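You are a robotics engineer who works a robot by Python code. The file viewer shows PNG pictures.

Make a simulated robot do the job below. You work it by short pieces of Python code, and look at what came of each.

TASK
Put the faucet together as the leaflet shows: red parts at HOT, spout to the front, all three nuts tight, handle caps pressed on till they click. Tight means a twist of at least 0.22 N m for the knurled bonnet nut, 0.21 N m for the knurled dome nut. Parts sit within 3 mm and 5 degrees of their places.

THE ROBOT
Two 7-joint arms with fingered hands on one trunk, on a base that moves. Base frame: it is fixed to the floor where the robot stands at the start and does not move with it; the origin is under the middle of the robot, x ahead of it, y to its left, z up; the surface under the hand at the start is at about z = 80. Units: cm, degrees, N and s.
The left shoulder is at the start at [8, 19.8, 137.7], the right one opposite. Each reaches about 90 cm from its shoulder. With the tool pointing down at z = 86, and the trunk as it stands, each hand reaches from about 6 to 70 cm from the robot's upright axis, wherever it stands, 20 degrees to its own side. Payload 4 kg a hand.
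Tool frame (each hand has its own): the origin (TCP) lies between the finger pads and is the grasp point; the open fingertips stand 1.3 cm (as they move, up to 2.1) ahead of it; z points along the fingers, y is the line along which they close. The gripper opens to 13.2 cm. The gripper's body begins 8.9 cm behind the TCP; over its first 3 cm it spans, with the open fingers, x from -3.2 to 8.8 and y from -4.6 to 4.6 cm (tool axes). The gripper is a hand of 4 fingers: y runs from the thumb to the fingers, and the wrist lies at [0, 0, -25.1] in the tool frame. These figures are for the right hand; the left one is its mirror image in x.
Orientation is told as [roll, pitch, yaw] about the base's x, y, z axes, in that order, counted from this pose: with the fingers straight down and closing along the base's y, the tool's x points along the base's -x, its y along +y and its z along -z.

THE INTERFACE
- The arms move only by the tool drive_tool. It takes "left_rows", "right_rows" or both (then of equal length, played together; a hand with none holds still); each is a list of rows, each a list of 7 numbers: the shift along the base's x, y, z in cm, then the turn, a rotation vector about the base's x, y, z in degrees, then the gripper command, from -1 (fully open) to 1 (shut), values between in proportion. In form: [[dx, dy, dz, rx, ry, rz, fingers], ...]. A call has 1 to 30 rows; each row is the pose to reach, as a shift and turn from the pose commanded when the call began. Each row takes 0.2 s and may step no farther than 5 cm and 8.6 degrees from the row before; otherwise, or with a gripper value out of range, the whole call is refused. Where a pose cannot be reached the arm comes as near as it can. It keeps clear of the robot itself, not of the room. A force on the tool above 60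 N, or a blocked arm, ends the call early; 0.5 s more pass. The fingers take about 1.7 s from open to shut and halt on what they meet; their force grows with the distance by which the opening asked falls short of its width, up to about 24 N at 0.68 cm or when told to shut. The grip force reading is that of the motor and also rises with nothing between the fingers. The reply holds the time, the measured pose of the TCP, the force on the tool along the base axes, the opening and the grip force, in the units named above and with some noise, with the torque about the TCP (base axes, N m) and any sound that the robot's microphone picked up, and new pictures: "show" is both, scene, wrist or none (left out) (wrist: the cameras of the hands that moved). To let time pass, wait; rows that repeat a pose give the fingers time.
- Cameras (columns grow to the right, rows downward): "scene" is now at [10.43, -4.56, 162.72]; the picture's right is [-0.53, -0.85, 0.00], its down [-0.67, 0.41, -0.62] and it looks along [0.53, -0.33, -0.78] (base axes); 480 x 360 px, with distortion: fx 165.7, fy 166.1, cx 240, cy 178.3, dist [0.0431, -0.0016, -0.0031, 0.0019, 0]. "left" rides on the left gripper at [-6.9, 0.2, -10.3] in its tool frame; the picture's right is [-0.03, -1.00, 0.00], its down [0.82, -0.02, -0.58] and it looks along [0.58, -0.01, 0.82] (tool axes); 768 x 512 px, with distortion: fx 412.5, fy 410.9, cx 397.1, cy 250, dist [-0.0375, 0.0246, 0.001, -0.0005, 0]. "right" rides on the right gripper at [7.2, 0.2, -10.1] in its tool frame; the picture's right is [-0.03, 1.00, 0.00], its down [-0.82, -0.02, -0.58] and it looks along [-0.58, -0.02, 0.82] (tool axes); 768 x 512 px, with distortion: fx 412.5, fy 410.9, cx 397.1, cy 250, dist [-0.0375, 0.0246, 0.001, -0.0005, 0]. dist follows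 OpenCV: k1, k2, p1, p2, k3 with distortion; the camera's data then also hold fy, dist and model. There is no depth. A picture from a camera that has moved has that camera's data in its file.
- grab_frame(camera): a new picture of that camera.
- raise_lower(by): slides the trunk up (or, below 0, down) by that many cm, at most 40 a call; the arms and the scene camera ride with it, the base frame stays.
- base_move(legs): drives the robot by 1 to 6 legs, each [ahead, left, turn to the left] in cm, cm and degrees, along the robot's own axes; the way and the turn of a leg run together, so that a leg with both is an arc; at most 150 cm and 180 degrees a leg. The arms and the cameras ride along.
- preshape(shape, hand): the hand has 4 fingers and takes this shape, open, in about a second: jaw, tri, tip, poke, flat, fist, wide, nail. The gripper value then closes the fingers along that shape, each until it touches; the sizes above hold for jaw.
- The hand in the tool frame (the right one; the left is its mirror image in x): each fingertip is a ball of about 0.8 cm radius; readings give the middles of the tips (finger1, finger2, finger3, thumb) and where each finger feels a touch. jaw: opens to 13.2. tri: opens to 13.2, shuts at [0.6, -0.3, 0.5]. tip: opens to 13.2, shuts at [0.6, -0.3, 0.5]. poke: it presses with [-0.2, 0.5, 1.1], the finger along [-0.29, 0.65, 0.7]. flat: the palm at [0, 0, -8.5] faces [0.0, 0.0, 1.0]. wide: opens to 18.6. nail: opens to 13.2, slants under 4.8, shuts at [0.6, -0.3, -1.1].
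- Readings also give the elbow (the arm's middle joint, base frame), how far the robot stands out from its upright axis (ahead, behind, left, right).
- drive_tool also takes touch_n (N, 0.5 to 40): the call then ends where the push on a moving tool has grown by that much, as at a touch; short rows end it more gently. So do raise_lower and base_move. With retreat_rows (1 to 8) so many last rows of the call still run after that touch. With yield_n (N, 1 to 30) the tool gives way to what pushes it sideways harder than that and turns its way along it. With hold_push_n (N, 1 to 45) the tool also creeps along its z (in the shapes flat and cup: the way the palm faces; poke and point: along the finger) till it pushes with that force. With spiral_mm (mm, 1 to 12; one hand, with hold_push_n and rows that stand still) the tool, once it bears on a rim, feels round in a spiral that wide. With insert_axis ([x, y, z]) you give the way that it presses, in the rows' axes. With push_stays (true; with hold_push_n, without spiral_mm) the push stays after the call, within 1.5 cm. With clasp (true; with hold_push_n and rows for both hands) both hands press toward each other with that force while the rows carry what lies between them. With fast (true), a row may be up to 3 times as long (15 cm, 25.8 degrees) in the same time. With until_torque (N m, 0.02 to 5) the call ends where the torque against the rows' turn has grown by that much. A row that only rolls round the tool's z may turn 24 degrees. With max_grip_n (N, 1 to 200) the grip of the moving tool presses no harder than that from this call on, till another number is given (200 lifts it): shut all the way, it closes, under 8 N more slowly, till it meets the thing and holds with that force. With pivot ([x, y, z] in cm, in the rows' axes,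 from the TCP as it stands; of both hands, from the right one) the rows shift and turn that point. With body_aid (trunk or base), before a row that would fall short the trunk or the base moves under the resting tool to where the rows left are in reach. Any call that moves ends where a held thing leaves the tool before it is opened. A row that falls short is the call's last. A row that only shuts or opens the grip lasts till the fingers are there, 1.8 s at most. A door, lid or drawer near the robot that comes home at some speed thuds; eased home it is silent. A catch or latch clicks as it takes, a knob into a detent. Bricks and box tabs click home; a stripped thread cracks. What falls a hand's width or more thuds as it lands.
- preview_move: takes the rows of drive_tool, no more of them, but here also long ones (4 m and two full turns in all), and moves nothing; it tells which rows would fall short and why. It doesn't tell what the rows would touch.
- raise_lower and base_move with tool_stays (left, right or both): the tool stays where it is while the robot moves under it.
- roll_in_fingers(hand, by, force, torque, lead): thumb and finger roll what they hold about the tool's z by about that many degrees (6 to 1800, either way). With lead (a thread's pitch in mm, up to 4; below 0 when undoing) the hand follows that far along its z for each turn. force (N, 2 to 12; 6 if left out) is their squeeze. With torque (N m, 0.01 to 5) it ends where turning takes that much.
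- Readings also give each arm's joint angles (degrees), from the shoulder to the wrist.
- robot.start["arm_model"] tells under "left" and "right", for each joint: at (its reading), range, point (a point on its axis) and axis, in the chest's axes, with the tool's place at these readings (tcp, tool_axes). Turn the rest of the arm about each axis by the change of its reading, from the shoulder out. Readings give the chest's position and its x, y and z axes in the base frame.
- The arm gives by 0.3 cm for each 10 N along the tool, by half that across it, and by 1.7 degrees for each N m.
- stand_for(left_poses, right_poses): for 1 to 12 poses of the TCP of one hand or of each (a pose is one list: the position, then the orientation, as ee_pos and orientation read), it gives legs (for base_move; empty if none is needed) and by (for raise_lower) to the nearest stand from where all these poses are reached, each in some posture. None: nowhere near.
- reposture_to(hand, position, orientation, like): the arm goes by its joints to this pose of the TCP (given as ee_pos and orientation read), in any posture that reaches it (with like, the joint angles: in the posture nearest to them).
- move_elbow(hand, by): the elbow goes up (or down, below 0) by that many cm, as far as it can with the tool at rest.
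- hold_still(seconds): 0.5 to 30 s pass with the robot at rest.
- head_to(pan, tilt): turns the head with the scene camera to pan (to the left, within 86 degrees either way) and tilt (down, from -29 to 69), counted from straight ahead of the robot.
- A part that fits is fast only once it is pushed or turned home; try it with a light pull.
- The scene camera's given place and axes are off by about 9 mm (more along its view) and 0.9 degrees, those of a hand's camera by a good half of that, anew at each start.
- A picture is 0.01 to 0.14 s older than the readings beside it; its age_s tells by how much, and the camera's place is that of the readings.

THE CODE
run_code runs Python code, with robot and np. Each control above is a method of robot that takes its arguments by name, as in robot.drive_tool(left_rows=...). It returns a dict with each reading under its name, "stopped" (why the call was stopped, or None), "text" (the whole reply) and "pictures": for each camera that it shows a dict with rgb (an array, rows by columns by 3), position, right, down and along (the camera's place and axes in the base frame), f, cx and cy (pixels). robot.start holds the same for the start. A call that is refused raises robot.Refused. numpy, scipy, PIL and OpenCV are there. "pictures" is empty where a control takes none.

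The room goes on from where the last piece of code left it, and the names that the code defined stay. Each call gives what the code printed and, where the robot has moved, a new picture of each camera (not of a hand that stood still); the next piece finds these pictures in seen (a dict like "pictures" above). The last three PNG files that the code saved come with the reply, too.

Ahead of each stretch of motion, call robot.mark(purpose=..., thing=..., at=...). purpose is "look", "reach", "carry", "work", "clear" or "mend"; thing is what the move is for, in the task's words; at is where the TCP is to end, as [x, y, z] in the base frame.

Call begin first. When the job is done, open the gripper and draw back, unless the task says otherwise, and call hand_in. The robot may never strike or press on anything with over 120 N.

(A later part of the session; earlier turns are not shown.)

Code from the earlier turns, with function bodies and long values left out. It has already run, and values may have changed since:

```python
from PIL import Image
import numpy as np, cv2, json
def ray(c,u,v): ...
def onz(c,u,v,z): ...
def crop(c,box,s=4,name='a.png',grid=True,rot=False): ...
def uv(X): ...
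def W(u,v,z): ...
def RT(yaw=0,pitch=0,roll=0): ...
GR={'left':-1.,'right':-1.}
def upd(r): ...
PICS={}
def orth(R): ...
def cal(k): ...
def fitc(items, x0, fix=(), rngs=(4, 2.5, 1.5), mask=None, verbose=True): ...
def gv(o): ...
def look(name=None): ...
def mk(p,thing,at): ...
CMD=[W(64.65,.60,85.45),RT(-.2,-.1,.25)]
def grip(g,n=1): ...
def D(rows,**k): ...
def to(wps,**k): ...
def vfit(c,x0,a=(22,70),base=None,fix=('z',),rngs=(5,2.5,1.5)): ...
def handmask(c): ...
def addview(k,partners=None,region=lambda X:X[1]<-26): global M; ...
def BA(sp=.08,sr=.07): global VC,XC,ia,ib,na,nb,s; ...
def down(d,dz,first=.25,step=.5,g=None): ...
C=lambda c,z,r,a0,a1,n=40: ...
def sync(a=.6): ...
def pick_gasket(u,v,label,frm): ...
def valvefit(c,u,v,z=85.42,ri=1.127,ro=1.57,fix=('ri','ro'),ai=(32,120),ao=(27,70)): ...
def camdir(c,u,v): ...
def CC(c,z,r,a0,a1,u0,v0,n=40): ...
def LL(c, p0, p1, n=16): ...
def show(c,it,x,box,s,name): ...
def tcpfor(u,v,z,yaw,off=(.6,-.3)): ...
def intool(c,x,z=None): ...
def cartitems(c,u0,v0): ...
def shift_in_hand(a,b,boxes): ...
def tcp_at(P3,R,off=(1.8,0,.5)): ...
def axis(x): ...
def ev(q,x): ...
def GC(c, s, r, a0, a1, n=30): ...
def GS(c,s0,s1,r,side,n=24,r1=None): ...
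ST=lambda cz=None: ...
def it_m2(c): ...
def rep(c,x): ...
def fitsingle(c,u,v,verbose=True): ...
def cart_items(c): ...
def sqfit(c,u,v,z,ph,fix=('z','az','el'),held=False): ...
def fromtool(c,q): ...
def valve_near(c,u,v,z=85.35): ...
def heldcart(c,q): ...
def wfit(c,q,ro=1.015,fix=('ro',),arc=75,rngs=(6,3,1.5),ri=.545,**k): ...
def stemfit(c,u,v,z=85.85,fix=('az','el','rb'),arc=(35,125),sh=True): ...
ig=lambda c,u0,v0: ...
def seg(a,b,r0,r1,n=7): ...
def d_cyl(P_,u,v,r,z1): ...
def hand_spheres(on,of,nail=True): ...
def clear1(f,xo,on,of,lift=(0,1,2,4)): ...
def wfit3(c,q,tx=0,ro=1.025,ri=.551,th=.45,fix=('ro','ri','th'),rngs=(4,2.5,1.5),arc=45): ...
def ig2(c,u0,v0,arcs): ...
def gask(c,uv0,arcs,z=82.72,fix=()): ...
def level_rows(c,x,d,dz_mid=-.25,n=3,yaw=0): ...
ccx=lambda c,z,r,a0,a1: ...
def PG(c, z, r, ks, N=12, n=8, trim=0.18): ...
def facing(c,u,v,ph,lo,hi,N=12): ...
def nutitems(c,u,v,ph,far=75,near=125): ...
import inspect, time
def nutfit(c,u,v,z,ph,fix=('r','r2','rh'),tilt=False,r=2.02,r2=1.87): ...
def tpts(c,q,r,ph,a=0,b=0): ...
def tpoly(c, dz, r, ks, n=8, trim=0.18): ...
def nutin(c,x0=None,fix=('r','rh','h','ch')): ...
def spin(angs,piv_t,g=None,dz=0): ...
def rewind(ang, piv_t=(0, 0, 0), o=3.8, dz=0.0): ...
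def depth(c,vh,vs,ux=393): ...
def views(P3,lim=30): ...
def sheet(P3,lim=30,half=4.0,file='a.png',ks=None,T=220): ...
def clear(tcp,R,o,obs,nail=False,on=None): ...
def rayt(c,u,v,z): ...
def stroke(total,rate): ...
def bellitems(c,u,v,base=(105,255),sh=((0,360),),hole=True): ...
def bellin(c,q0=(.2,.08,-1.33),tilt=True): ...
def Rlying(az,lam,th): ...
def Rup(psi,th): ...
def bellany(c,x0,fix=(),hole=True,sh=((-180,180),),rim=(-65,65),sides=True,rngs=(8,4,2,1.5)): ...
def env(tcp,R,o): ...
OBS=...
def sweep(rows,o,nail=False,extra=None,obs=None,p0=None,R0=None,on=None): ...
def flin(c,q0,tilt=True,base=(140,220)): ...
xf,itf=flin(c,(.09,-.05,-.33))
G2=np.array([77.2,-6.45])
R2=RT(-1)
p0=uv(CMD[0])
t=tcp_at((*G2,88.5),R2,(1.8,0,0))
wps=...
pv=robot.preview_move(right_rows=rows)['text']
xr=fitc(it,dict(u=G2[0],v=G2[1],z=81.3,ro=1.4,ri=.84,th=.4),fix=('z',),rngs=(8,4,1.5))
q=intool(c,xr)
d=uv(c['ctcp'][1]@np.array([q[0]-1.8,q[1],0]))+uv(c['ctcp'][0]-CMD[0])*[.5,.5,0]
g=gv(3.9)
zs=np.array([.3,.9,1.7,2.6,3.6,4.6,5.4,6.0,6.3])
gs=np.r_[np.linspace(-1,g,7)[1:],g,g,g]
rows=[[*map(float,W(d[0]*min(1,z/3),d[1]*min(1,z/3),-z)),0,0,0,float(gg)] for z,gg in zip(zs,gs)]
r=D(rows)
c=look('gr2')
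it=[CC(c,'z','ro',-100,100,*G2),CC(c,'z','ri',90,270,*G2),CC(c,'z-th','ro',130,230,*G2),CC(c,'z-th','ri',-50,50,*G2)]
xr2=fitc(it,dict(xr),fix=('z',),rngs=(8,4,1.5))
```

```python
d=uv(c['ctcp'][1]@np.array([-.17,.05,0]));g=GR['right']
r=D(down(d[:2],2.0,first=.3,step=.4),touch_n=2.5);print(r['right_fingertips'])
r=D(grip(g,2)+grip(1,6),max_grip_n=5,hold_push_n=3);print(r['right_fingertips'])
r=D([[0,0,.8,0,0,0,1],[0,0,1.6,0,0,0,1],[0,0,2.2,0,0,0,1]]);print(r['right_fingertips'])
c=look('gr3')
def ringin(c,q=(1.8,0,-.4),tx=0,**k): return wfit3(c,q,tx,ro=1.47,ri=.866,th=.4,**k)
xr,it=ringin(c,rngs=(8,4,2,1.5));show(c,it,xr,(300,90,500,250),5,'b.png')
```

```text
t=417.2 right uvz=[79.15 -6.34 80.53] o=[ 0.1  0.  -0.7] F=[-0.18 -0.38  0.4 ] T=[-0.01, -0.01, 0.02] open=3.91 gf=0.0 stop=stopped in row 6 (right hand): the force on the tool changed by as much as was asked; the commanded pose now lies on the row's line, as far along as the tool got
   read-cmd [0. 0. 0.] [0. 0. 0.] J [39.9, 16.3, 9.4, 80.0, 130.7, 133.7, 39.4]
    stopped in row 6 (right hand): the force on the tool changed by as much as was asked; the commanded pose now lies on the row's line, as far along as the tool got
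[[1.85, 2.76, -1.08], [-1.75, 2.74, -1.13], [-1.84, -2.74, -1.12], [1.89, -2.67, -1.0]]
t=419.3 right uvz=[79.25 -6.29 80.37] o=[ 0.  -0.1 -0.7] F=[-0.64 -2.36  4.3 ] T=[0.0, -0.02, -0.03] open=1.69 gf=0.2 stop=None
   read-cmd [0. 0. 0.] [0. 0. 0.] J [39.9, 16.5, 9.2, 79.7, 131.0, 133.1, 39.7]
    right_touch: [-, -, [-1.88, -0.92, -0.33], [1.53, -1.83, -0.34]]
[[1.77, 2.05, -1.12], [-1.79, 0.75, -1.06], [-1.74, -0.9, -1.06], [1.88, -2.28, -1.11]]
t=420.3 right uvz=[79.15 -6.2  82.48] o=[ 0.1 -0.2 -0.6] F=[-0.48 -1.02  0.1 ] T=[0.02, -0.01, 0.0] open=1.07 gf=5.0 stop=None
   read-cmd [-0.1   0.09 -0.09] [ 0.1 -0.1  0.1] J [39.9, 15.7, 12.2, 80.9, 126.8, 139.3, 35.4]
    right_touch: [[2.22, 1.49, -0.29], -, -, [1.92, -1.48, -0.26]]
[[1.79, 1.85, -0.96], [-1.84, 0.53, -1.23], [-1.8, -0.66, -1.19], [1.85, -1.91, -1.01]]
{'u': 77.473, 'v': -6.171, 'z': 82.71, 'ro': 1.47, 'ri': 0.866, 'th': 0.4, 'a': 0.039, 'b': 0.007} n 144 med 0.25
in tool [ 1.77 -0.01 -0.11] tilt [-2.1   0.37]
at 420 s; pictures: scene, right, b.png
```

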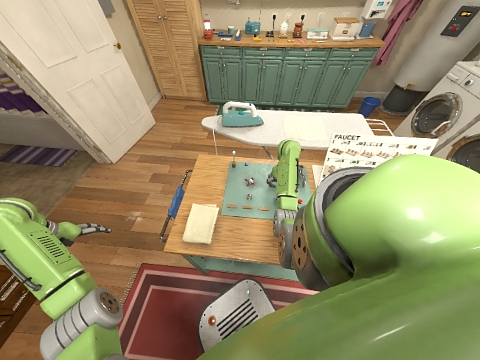

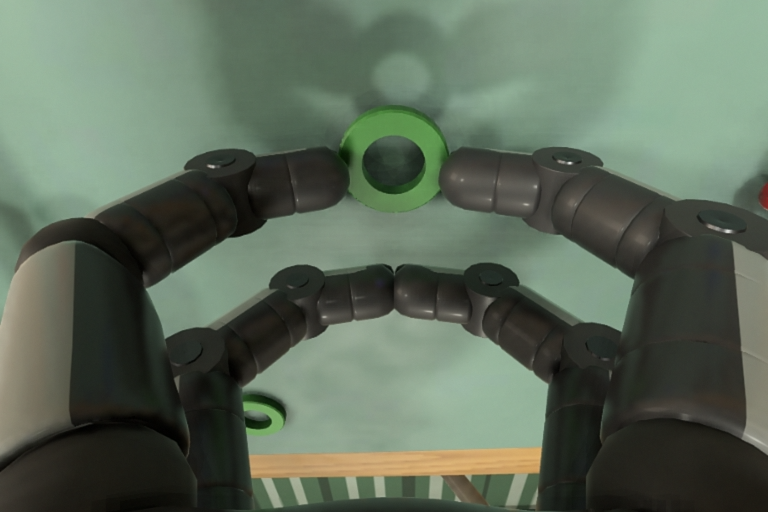

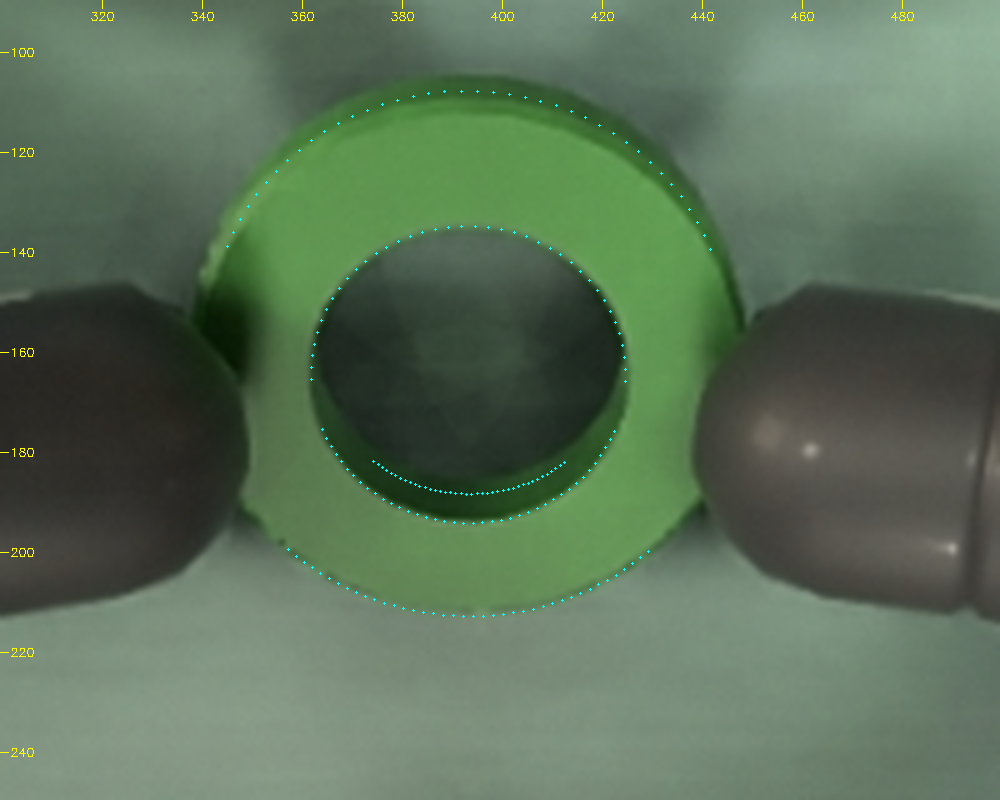

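```python
def ringfit(c,q,x0=None,fix=('ro','ri','th','rb'),rngs=(4,2.5,1.5),arc=45,inner=True,tx=0):
    p,R=c['ctcp'];e=fromtool(c,q);n=uv(R@np.array([-np.sin(np.radians(tx)),0,-np.cos(np.radians(tx))]));u0,v0=e[:2]
    it=[CC(c,'z','ro',-arc,arc,u0,v0),CC(c,'z','ri',90,270,u0,v0),CC(c,'z-th','rb',115,245,u0,v0)]+([CC(c,'z','ri',-70,70,u0,v0),CC(c,'z-th','ri',-40,40,u0,v0)] if inner else [])
    x=dict(u=e[0],v=e[1],z=e[2],ro=1.45,ri=.866,th=.5,rb=1.49,a=-n[0]/n[2],b=-n[1]/n[2]);x.update(x0 or {})
    x=fitc(it,x,fix=fix,rngs=rngs);nn=R.T@W(-x['a'],-x['b'],1);print('in tool',intool(c,x),'tilt',np.degrees(np.arctan2(-nn[:2],-nn[2])));return x,it
c2=cal('gr2');xa,ita=ringfit(c2,(1.63,.05,.88),dict(th=.55),fix=('z','a','b'));show(c2,ita,xa,(300,70,500,230),5,'a.png')
RG={k:xa[k] for k in ('ro','ri','th','rb')}
xr,it=ringfit(c,(1.8,0,-.2),RG);show(c,it,xr,(300,90,500,250),5,'b.png')
```

```text
{'u': 77.252, 'v': -6.363, 'z': np.float64(81.304), 'ro': 1.493, 'ri': 0.858, 'th': 0.495, 'rb': 1.484, 'a': np.float64(-0.001), 'b': np.float64(0.0)} n 185 med 0.03
in tool [1.65 0.05 0.88] tilt [-0.  0.]
{'u': 77.352, 'v': -6.164, 'z': 82.983, 'ro': 1.493, 'ri': 0.858, 'th': 0.495, 'rb': 1.484, 'a': -0.031, 'b': 0.013} n 187 med 0.02
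in tool [ 1.89 -0.01 -0.38] tilt [1.88 0.7 ]
at 420 s; pictures: a.png, b.png
```

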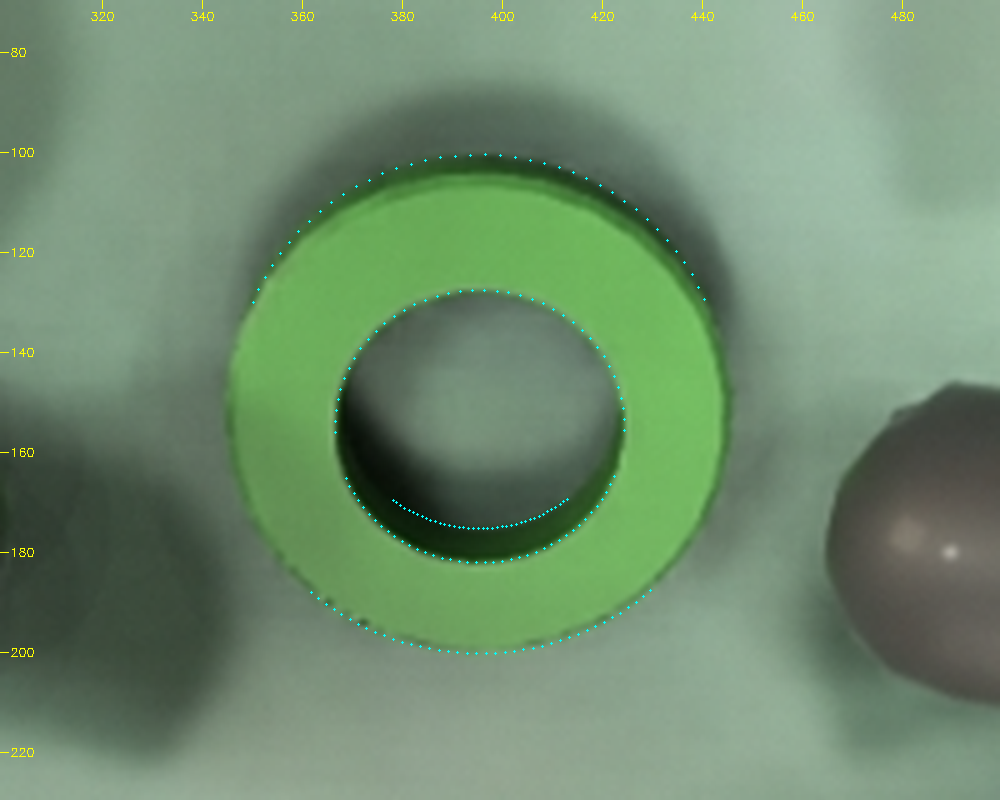

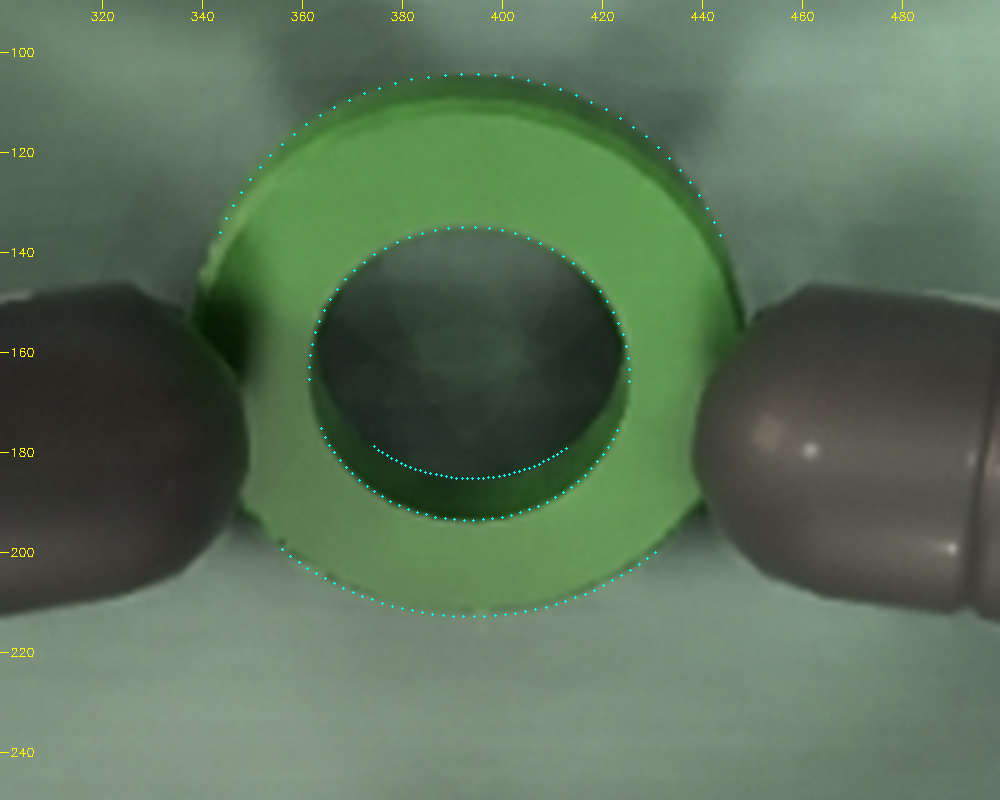

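```python
R1=RT(-1);CE=np.array([60.12,-46.22]);pe=tcp_at((*CE,91.4),R1,(1.89,0,0));p0=uv(CMD[0])
rows=to([((77.5,-10,84.5),R1),((72,-24,88.5),R1),((66,-38,92),R1),((pe[0]+.3,pe[1]+.8,92),R1),(pe,R1)],step=3.8)
pv=robot.preview_move(right_rows=rows)['text'];print(len(rows),pv,sweep(rows,0,nail=True,on=2.2))
if pv.startswith('every'):
    mk('carry','first green ring',W(pe[0],pe[1],84.5))
    r=D(rows);print(r['right_fingertips']);c=look('gr4')
    xr,it=ringfit(c,(1.89,0,-.38),RG,inner=False);show(c,it,xr,(300,20,500,250),4,'b.png')
```

```text
14 every row is in reach
right fingertips at the last pose, as now bent (base frame): [[41.6, -62.2, 92.4], [44.5, -64.7, 92.6], [44.1, -65.8, 92.6], [40.2, -65.7, 92.4]] {'cen': (1.37, 13), 'r2': (2.34, 0)}
t=423.5 right uvz=[ 61.98 -46.31  91.37] o=[ 0.3 -0.1 -1.2] F=[0.63 0.02 0.5 ] T=[-0.02, 0.01, 0.0] open=1.06 gf=5.4 stop=None
   read-cmd [-0.03 -0.06 -0.03] [ 0.3 -0.1 -0.2] J [93.6, 18.6, 34.3, 61.0, 117.3, 151.4, -27.4]
    right_touch: [[2.13, 1.5, -0.3], -, -, [2.14, -1.38, -0.25]]
[[1.79, 1.85, -0.96], [-1.84, 0.53, -1.23], [-1.8, -0.66, -1.19], [1.85, -1.91, -1.01]]
{'u': 60.07, 'v': -46.467, 'z': 91.801, 'ro': 1.493, 'ri': 0.858, 'th': 0.495, 'rb': 1.484, 'a': -0.061, 'b': 0.019} n 118 med 0.21
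in tool [ 1.89 -0.03 -0.35] tilt [3.51 0.75]
at 424 s; pictures: scene, right, b.png
```

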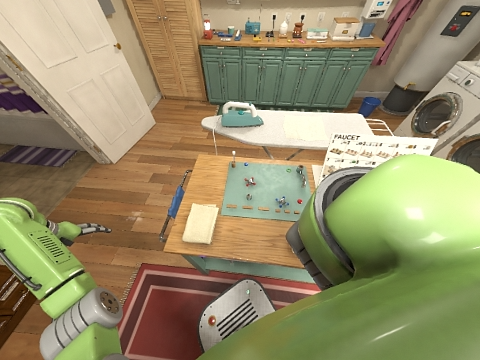

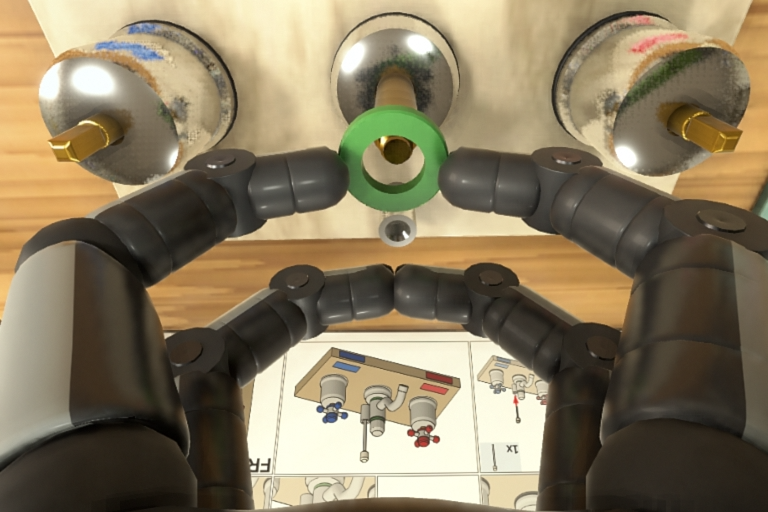

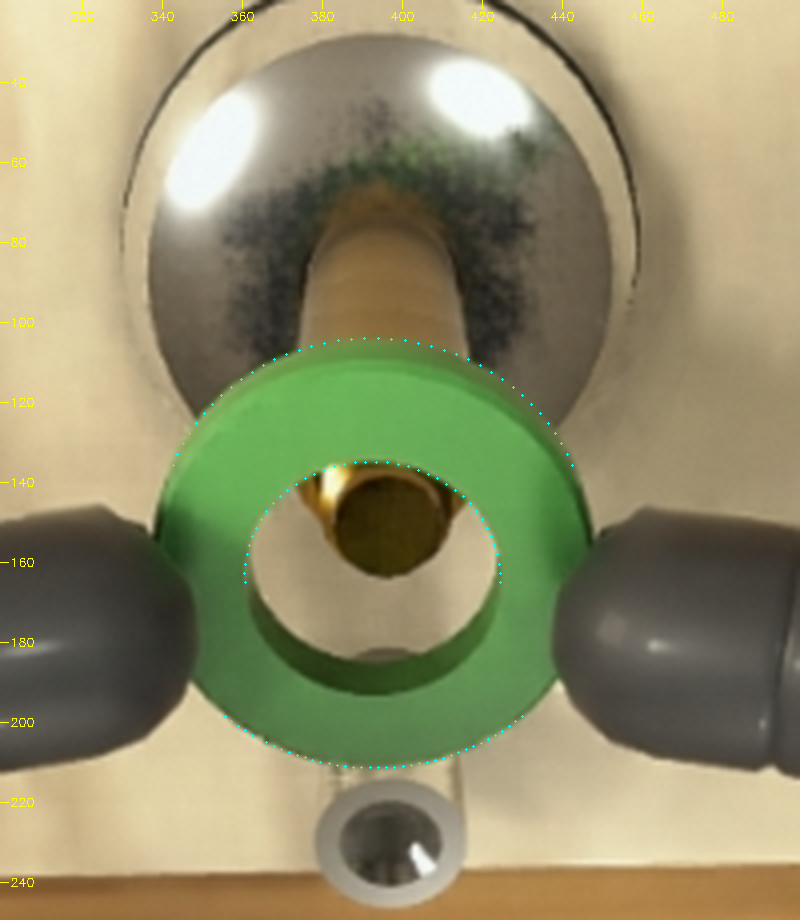

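```python
xr,it=ringfit(c,(1.89,0,-.38),RG,tx=3)
def postfit(c,ztop=84.35,sh=((95,265),),tip=(-110,110),uv0=None):
    u0,v0=CE if uv0 is None else uv0
    it=[CC(c,'z-.26',2.452,a,b,u0,v0) for a,b in sh]
    xf=fitc(it,dict(u=u0,v=v0,z=ztop),rngs=(8,4,1.5))
    print('flange',intool(c,xf),intool(c,xf,90));return xf,it
xf,itf=postfit(c,sh=((80,280),))
itp=[CC(c,'z','r',0,360,*CE)];P=uv(onz(c,396.7,151,90.6))
for z in (90.5,90.6,90.7):
    xp=fitc(itp,dict(u=P[0],v=P[1],z=z,r=.4),fix=('z',),rngs=(2,1.5));print(intool(c,xp))
show(c,itf,xf,(320,10,480,180),5,'b.png')
```

```text
{'u': 60.065, 'v': -46.465, 'z': 91.829, 'ro': 1.493, 'ri': 0.858, 'th': 0.495, 'rb': 1.484, 'a': -0.05, 'b': 0.013} n 198 med 0.23
in tool [ 1.89 -0.02 -0.37] tilt [2.84 0.44]
{'u': 60.075, 'v': -46.373, 'z': 84.435} n 38 med 0.02
flange [1.88 0.04 7.02] [1.88 0.06 1.46]
{'u': 60.169, 'v': -46.346, 'z': 90.5, 'r': 0.424} n 33 med 0.12
[1.79 0.09 0.96]
{'u': 60.161, 'v': -46.359, 'z': 90.6, 'r': 0.396} n 38 med 0.12
[1.8  0.08 0.86]
{'u': 60.123, 'v': -46.361, 'z': 90.7, 'r': 0.392} n 36 med 0.16
[1.83 0.08 0.76]
at 424 s; pictures: b.png
```

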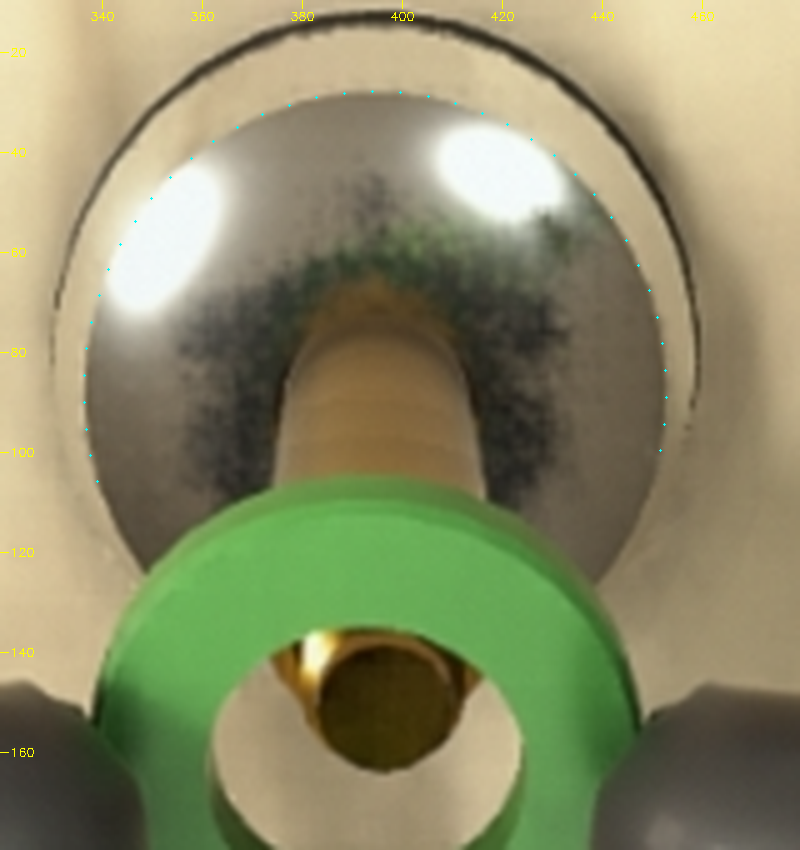

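```python
d=uv(c['ctcp'][1]@np.array([-.04,.09,0]))
r=D(down(d[:2],7.3,first=.3,step=.45),touch_n=2)
c=look('gr5');crop(c,(290,60,510,330),4,'b.png');print(r['right_fingertips'])
```

```text
t=427.5 right uvz=[ 62.14 -46.25  84.49] o=[ 0.2  0.  -1.2] F=[ 0.26 -0.12  1.  ] T=[0.0, 0.03, -0.03] open=1.07 gf=4.9 stop=stopped in row 17 (right hand): the force on the tool changed by as much as was asked; the commanded pose now lies on the row's line, as far along as the tool got
   read-cmd [0. 0. 0.] [0. 0. 0.] J [93.3, 20.9, 21.0, 63.9, 130.4, 134.1, -13.9]
    right_touch: [[2.01, 1.48, -0.3], -, -, [1.81, -1.39, -0.32]]
    stopped in row 17 (right hand): the force on the tool changed by as much as was asked; the commanded pose now lies on the row's line, as far along as the tool got
[[1.79, 1.85, -0.96], [-1.84, 0.53, -1.23], [-1.8, -0.66, -1.19], [1.85, -1.91, -1.01]]
at 428 s; pictures: scene, right, b.png
```

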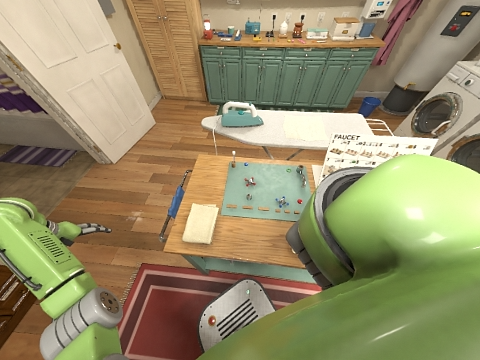

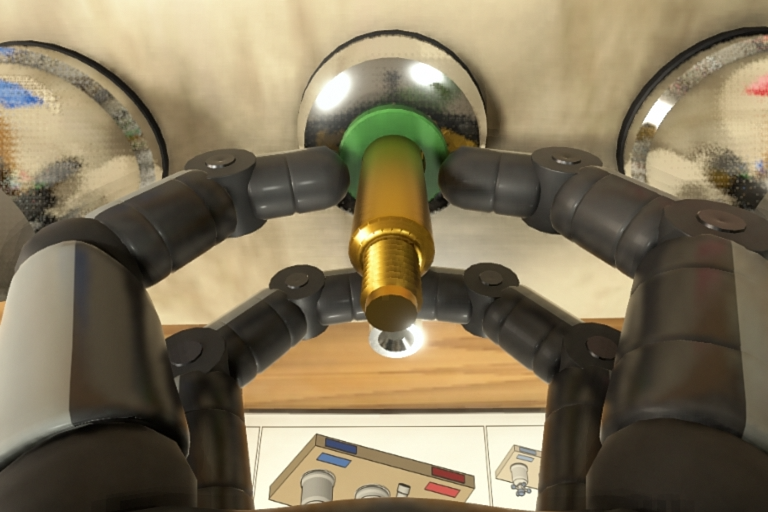

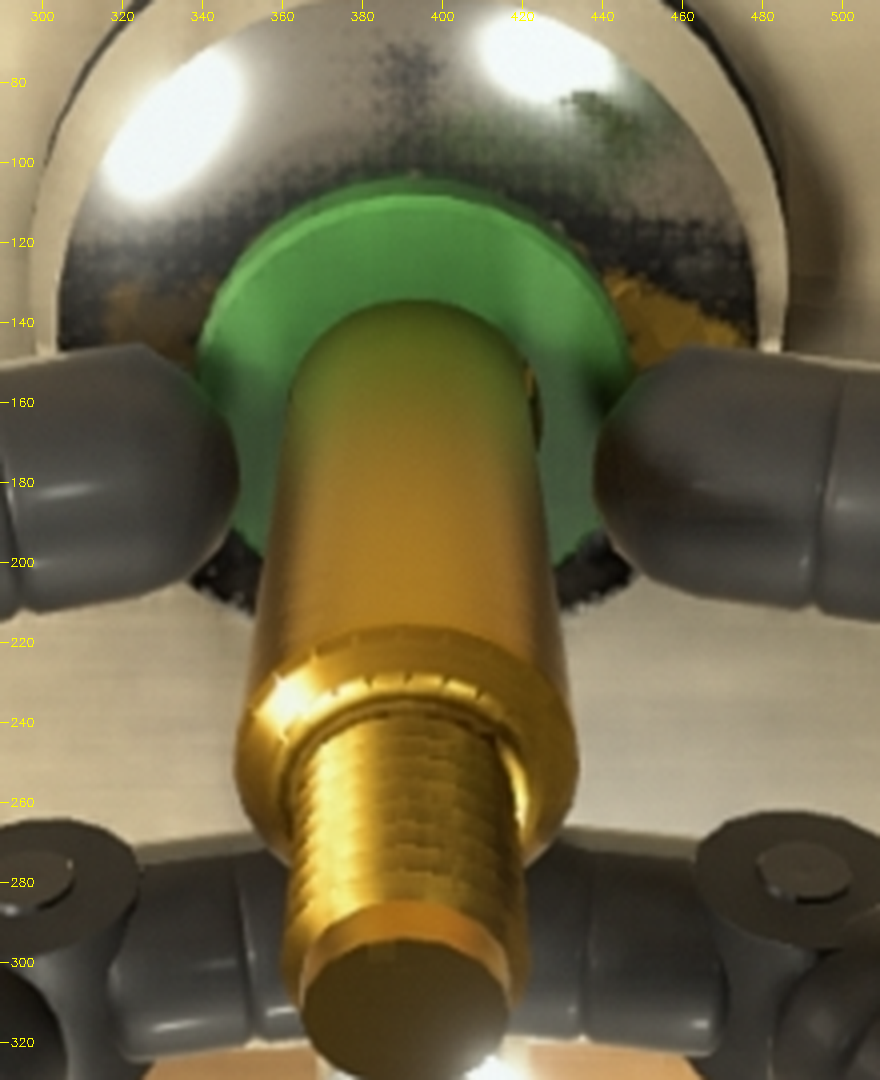

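```python
sheet((85.5,-19.6,83.5),42,8.0,'a.png',T=220);print(views((85.5,-19.6,83.5),42))
crop(cal('be13'),(590,10,768,170),6,'b.png');crop(cal('be10'),(90,70,340,240),4,'c.png')
```

```text
[('r1', array([183., 306.]), np.float64(39.0), 41), ('leafA', array([673.,  94.]), np.float64(35.6), 37), ('h1', array([620., 477.]), np.float64(39.2), 23), ('h4', array([611., 455.]), np.float64(40.0), 25), ('rc1', array([ 54., 320.]), np.float64(34.3), 33), ('rc5', array([306., 422.]), np.float64(35.1), 31), ('m1', array([420., 408.]), np.float64(39.4), 20), ('m2', array([425., 469.]), np.float64(38.7), 11), ('m3', array([424., 479.]), np.float64(38.1), 10), ('m4', array([424., 478.]), np.float64(38.2), 10), ('v34', array([424., 476.]), np.float64(38.1), 10), ('v35', array([425., 475.]), np.float64(38.0), 10), ('m6', array([425., 474.]), np.float64(38.1), 11), ('m7', array([425., 475.]), np.float64(38.1), 11), ('n4', array([617., 423.]), np.float64(39.5), 28), ('n5', array([633., 450.]), np.float64(38.3), 25), ('n6', array([633., 450.]), np.float64(38.3), 25), ('n7', array([517., 438.]), np.float64(40.3), 29), ('x1', array([292., 368.]), np.float64(23.7), 37), ('x2', array([270., 464.]), np.float64(20.9), 26), ('x5', array([269., 455.]), np.float64(20.8), 27), ('x9', array([514., 446.]), np.float64(41.3), 28), ('be8', array([316., 371.]), np.float64(35.8), 37), ('be9', array([315., 372.]), np.float64(36.0), 37), ('be10', array([223., 162.]), np.float64(28.2), 32), ('be11', array([185., 204.]), np.float64(23.6), 28), ('be12', array([157., 236.]), np.float64(21.6), 23), ('gr1', array([139., 312.]), np.float64(24.4), 38), ('gr2', array([ 52., 424.]), np.float64(21.2), 24), ('gr3', array([ 49., 408.]), np.float64(21.3), 26)]
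at 428 s; pictures: a.png, b.png, c.png
```

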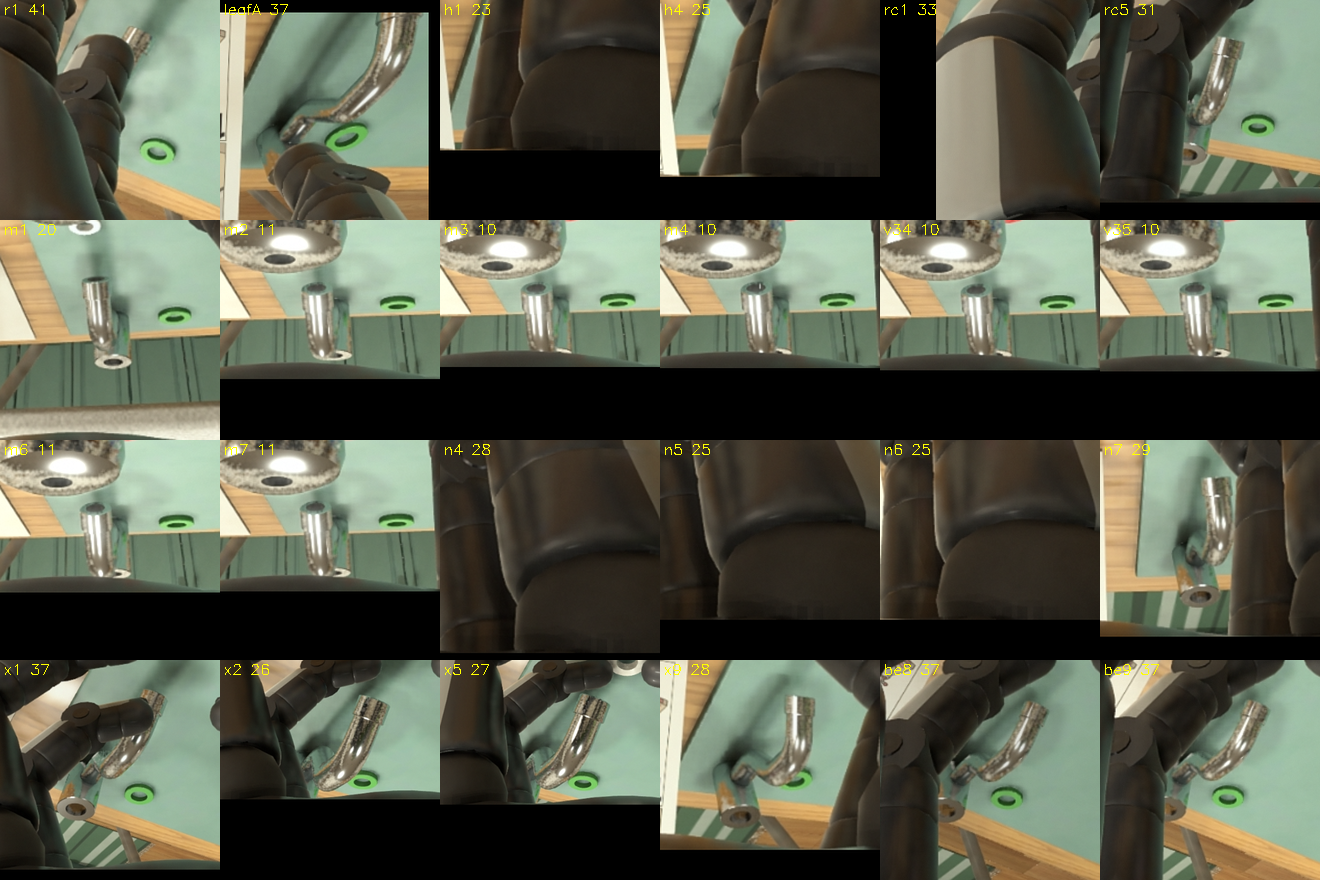

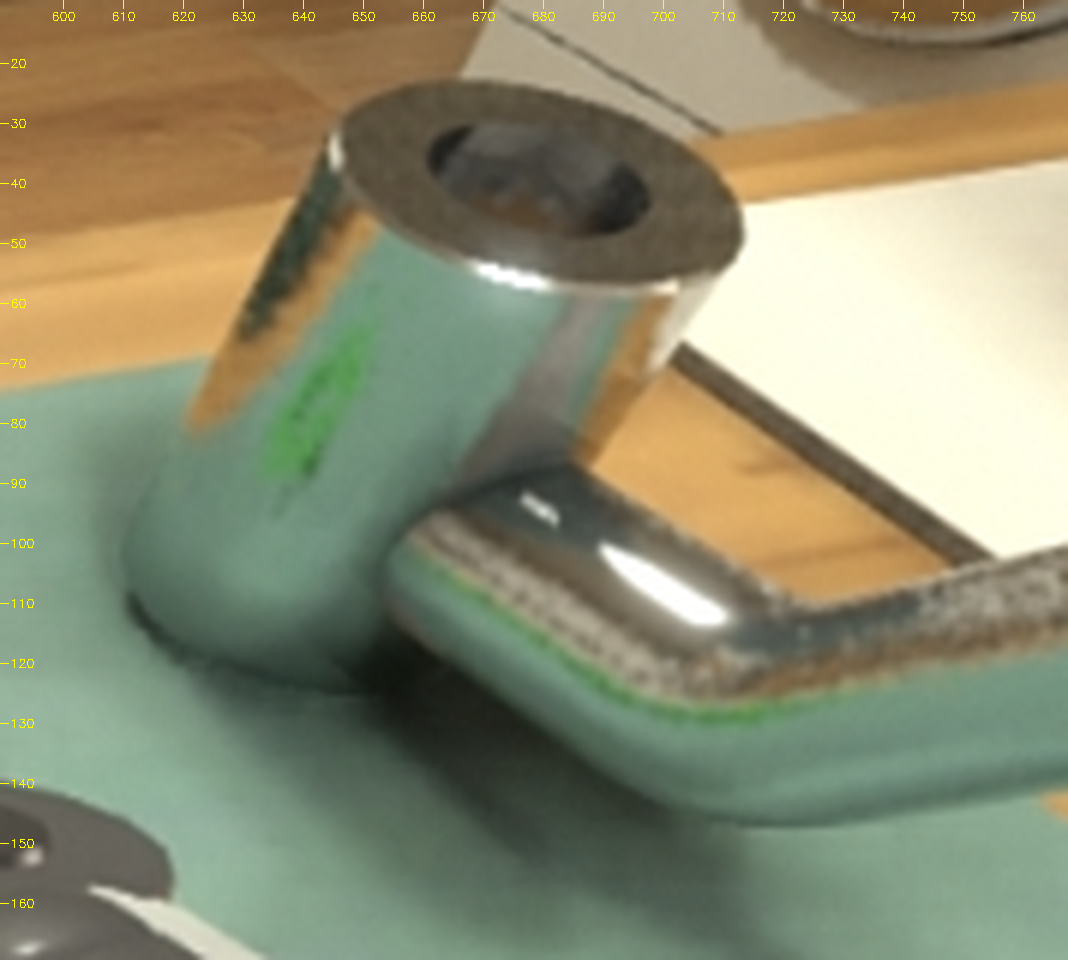

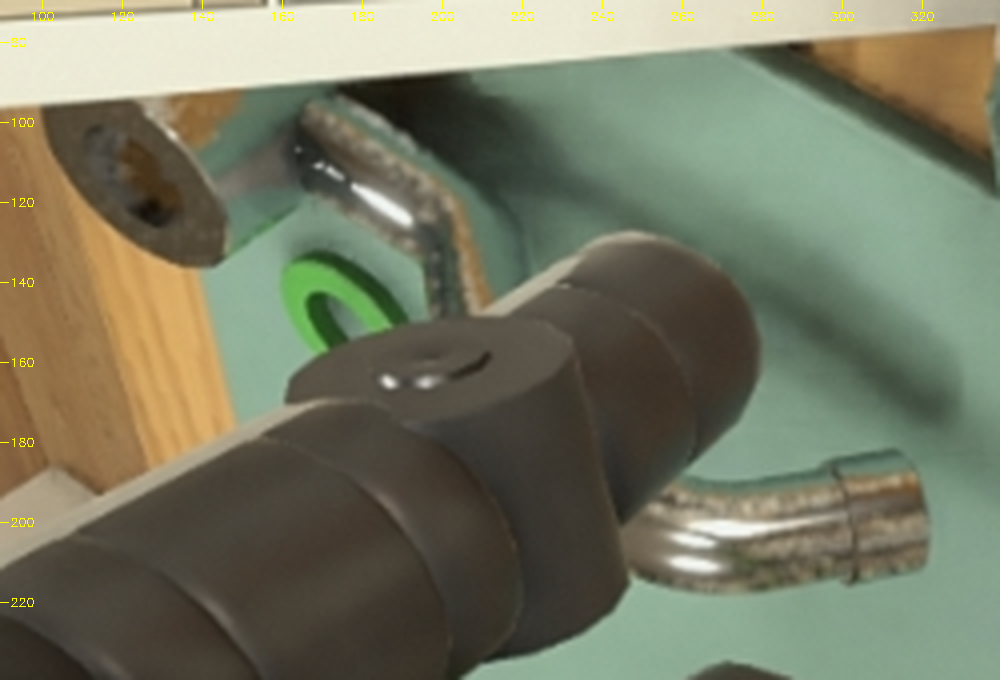

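```python
s=PICS['s3'];s2=robot.grab_frame(camera='scene')['pictures']['scene']
d=ray(s2,332,132);o=np.array(s2['position']);nrm=W(.866,-.03,-.5);t=(W(78.62,-27.2,80.76)-o)@nrm/(d@nrm);print('leaflet top left',uv(o+t*d))
xH=dict(u=91.08,v=-19.6,z=85.06,ro=1.5,ri=.85)
for n in ('be13','x1','n7','x9'):
    cc=cal(n);it=[CC(cc,'z','ro',0,360,91.08,-19.6),CC(cc,'z','ri',0,360,91.08,-19.6)]
    x=fitc(it,xH,fix=('z',),rngs=(8,4,2,1.5))
    if n=='be13': show(cc,it,x,(600,10,760,130),6,'a.png')
HB=np.array([91.08,-19.6]);R2=RT(-1);p0=uv(CMD[0]);g=gv(3.2)
GR['right']=g
wps=[((p0[0],p0[1],89.5),None,g),((p0[0]+2,p0[1]+1.5,91.8),None,g),((75,-25,91.5),R2,gv(2.7)),((87,-19.3,89.3),R2,gv(2.7)),((*HB,86.3),R2,gv(2.7))]
rows=grip(g)+to(wps,step=3.8);GR['right']=1
ob=dict(OBS);ob.pop('hub');ob['tube']=(83,-19.6,2,86.4)
print(len(rows),robot.preview_move(right_rows=rows+[list(np.array(rows[-1])-[0,0,3.5,0,0,0,0])])['text'],sweep(rows,3.2,nail=True,obs=ob))
```

```text
leaflet top left [ 94.3  -26.14 107.85]
{'u': 91.082, 'v': -19.325, 'z': 85.06, 'ro': 1.502, 'ri': 0.904} n 42 med 0.29
{'u': 91.021, 'v': -19.487, 'z': 85.06, 'ro': 1.673, 'ri': 0.893} n 65 med 0.22
{'u': 90.988, 'v': -19.655, 'z': 85.06, 'ro': 1.636, 'ri': 0.867} n 77 med 0.23
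{'u': 91.152, 'v': -19.701, 'z': 85.06, 'ro': 1.695, 'ri': 0.857} n 70 med 0.28
16 every row is in reach
right fingertips at the last pose, as now bent (base frame): [[78.0, -46.8, 83.8], [80.9, -49.3, 84.0], [80.4, -50.4, 84.0], [76.5, -50.3, 83.8]] {'hot': (0.99, 0), 'cen': (0.62, 2), 'rodh': (1.34, 0), 'cold': (0.74, 0), 'colds': (2.38, 0), 'leaf': (-0.35, 12), 'floor': (2.34, 0)}
at 428 s; pictures: scene, a.png
```

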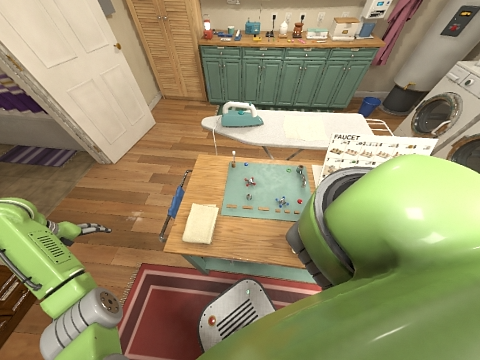

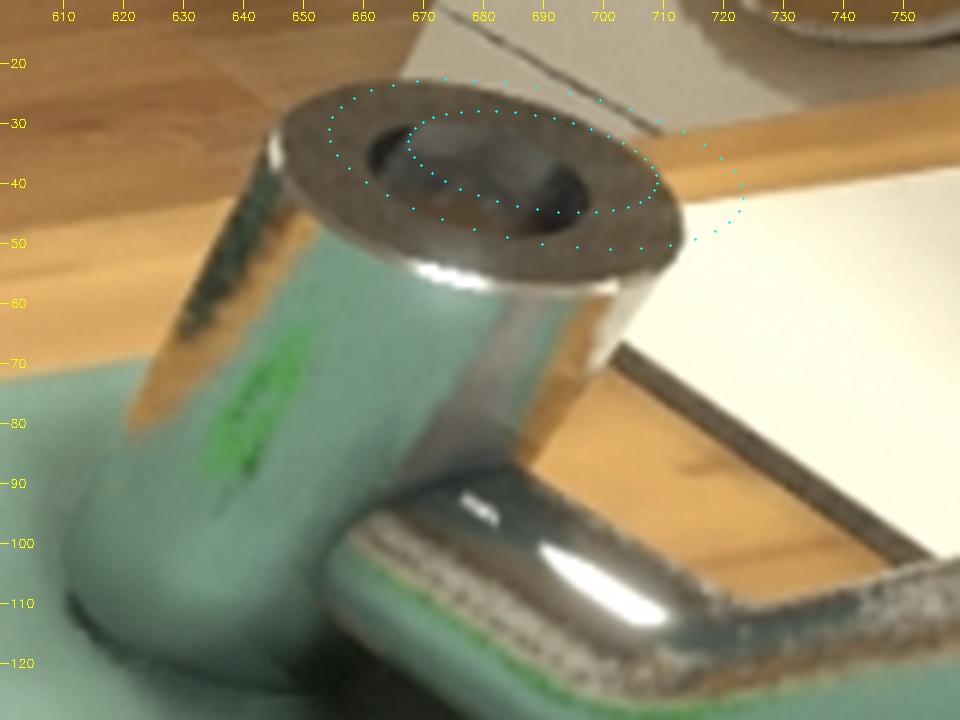

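```python
GR['right']=g=gv(3.1)
wps=[((p0[0],p0[1],89.5),None,g),((p0[0]+2,p0[1]+1.8,91.8),None,g),((73,-23,91.5),R2,g),((84,-16.5,89.6),R2,g),((90.5,-17.8,87.8),R2,g),((*HB,86.3),R2,g)]
rows=grip(g)+to(wps,step=3.6);GR['right']=1
pv=robot.preview_move(right_rows=rows)['text'];print(len(rows),pv,sweep(rows,3.1,nail=True,obs=ob),sweep(rows[:-3],3.1,nail=True,obs=ob))
if pv.startswith('every'):
    mk('reach','spout',W(*HB,83))
    r=D(rows);c=look('sp1');Image.fromarray(c['rgb']).save('a.png')
    it=[CC(c,'z','ro',0,360,*HB),CC(c,'z','ri',0,360,*HB)];xh=fitc(it,dict(xH,ro=1.65,ri=.86),fix=('z',),rngs=(8,4,2,1.5));print(intool(c,xh));show(c,it,xh,(300,40,500,270),4,'b.png')
```

```text
18 every row is in reach
right fingertips at the last pose, as now bent (base frame): [[78.0, -46.8, 87.3], [80.9, -49.3, 87.5], [80.4, -50.4, 87.5], [76.5, -50.3, 87.3]] {'hot': (1.02, 0), 'cen': (0.61, 2), 'rodh': (1.3, 0), 'cold': (0.77, 0), 'colds': (2.41, 0), 'leaf': (0.33, 17), 'floor': (2.34, 0)} {'hot': (1.02, 0), 'cen': (0.61, 2), 'rodh': (1.3, 0), 'cold': (0.77, 0), 'colds': (2.41, 0), 'floor': (2.34, 0)}
t=432.6 right uvz=[ 91.04 -19.58  86.26] o=[ 0.3  0.1 -1.1] F=[ 0.86 -0.33 -0.6 ] T=[0.01, 0.0, -0.03] open=3.15 gf=0.2 stop=None
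   read-cmd [-0.04  0.02 -0.04] [ 0.3  0.1 -0.1] J [52.3, 52.6, -2.4, 44.8, 141.1, 116.7, 37.7]
{'u': 91.28, 'v': -19.528, 'z': 85.06, 'ro': 1.571, 'ri': 0.859} n 75 med 0.3
[-0.26  0.07  1.25]
at 433 s; pictures: scene, right, a.png, b.png
```

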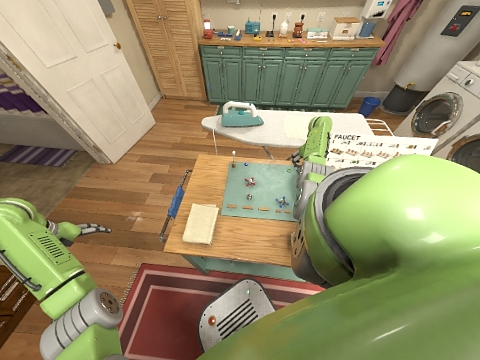

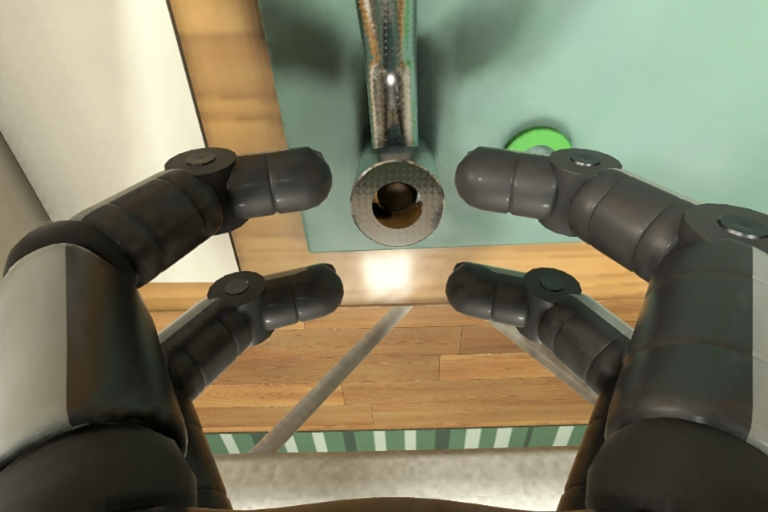

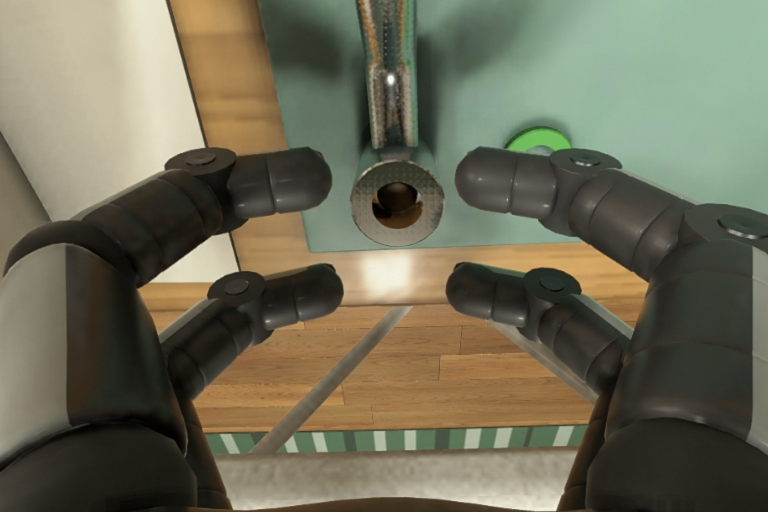

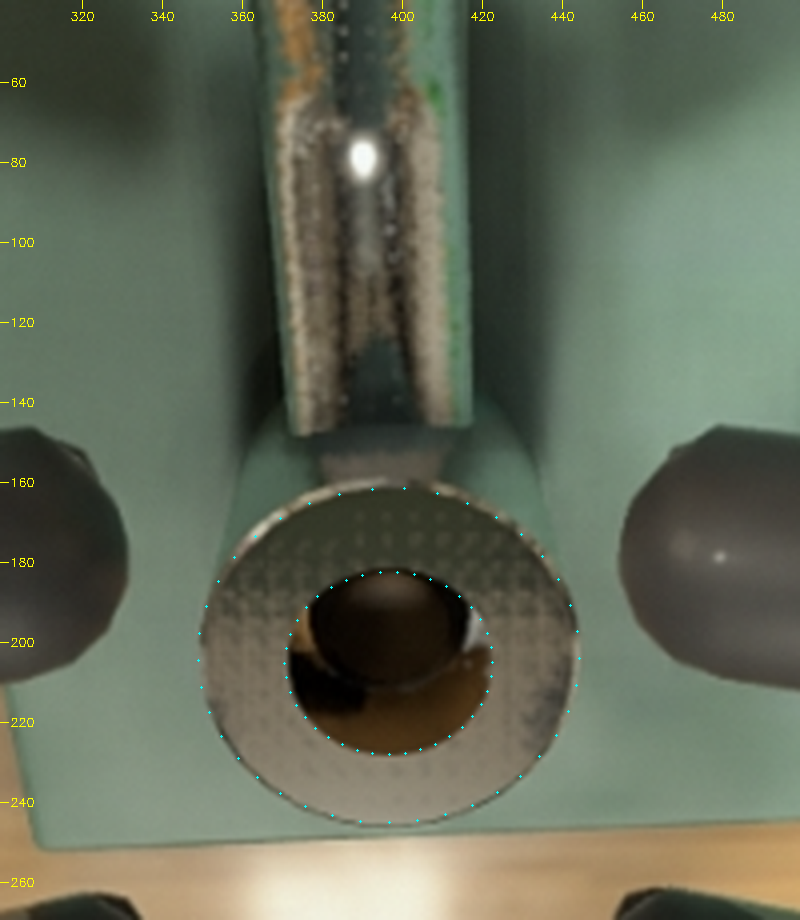

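```python
d=uv(c['ctcp'][1]@np.array([-.24,.07,0]))
r=D(down(d[:2],3.55,first=.4,step=.55,g=gv(2.7)),touch_n=2)
if not r['stopped']:
    r=D(grip(gv(.4),3),max_grip_n=16);print(r['right_fingertips'])
    c=look('sp2');Image.fromarray(c['rgb']).save('a.png')
```

```text
t=434.6 right uvz=[ 91.23 -19.47  82.76] o=[ 0.1 -0.1 -1.2] F=[ 0.09  0.35 -0.1 ] T=[0.02, -0.01, 0.0] open=2.7 gf=0.1 stop=None
   read-cmd [-0.09  0.07  0.01] [ 0.1 -0.1 -0.2] J [52.3, 56.9, -7.3, 37.0, 147.3, 104.6, 43.9]
t=436.4 right uvz=[ 91.21 -19.5   82.58] o=[ 0.1 -0.1 -1. ] F=[ 2.88  2.63 -0.3 ] T=[-0.01, -0.09, 0.0] open=0.9 gf=15.4 stop=None
   read-cmd [-0.11  0.04 -0.17] [ 0.1 -0.1 -0. ] J [52.2, 56.7, -7.2, 37.2, 147.4, 104.5, 44.0]
    right_touch: [[1.35, 0.31, -1.05], [-1.45, 1.01, -0.38], [-1.47, -0.99, -0.27], [1.45, -0.46, -1.38]]
[[1.79, 0.87, -1.31], [-1.75, 1.44, -1.1], [-1.81, -1.5, -1.06], [1.89, -0.85, -1.38]]
at 436 s; pictures: scene, right, a.png
```

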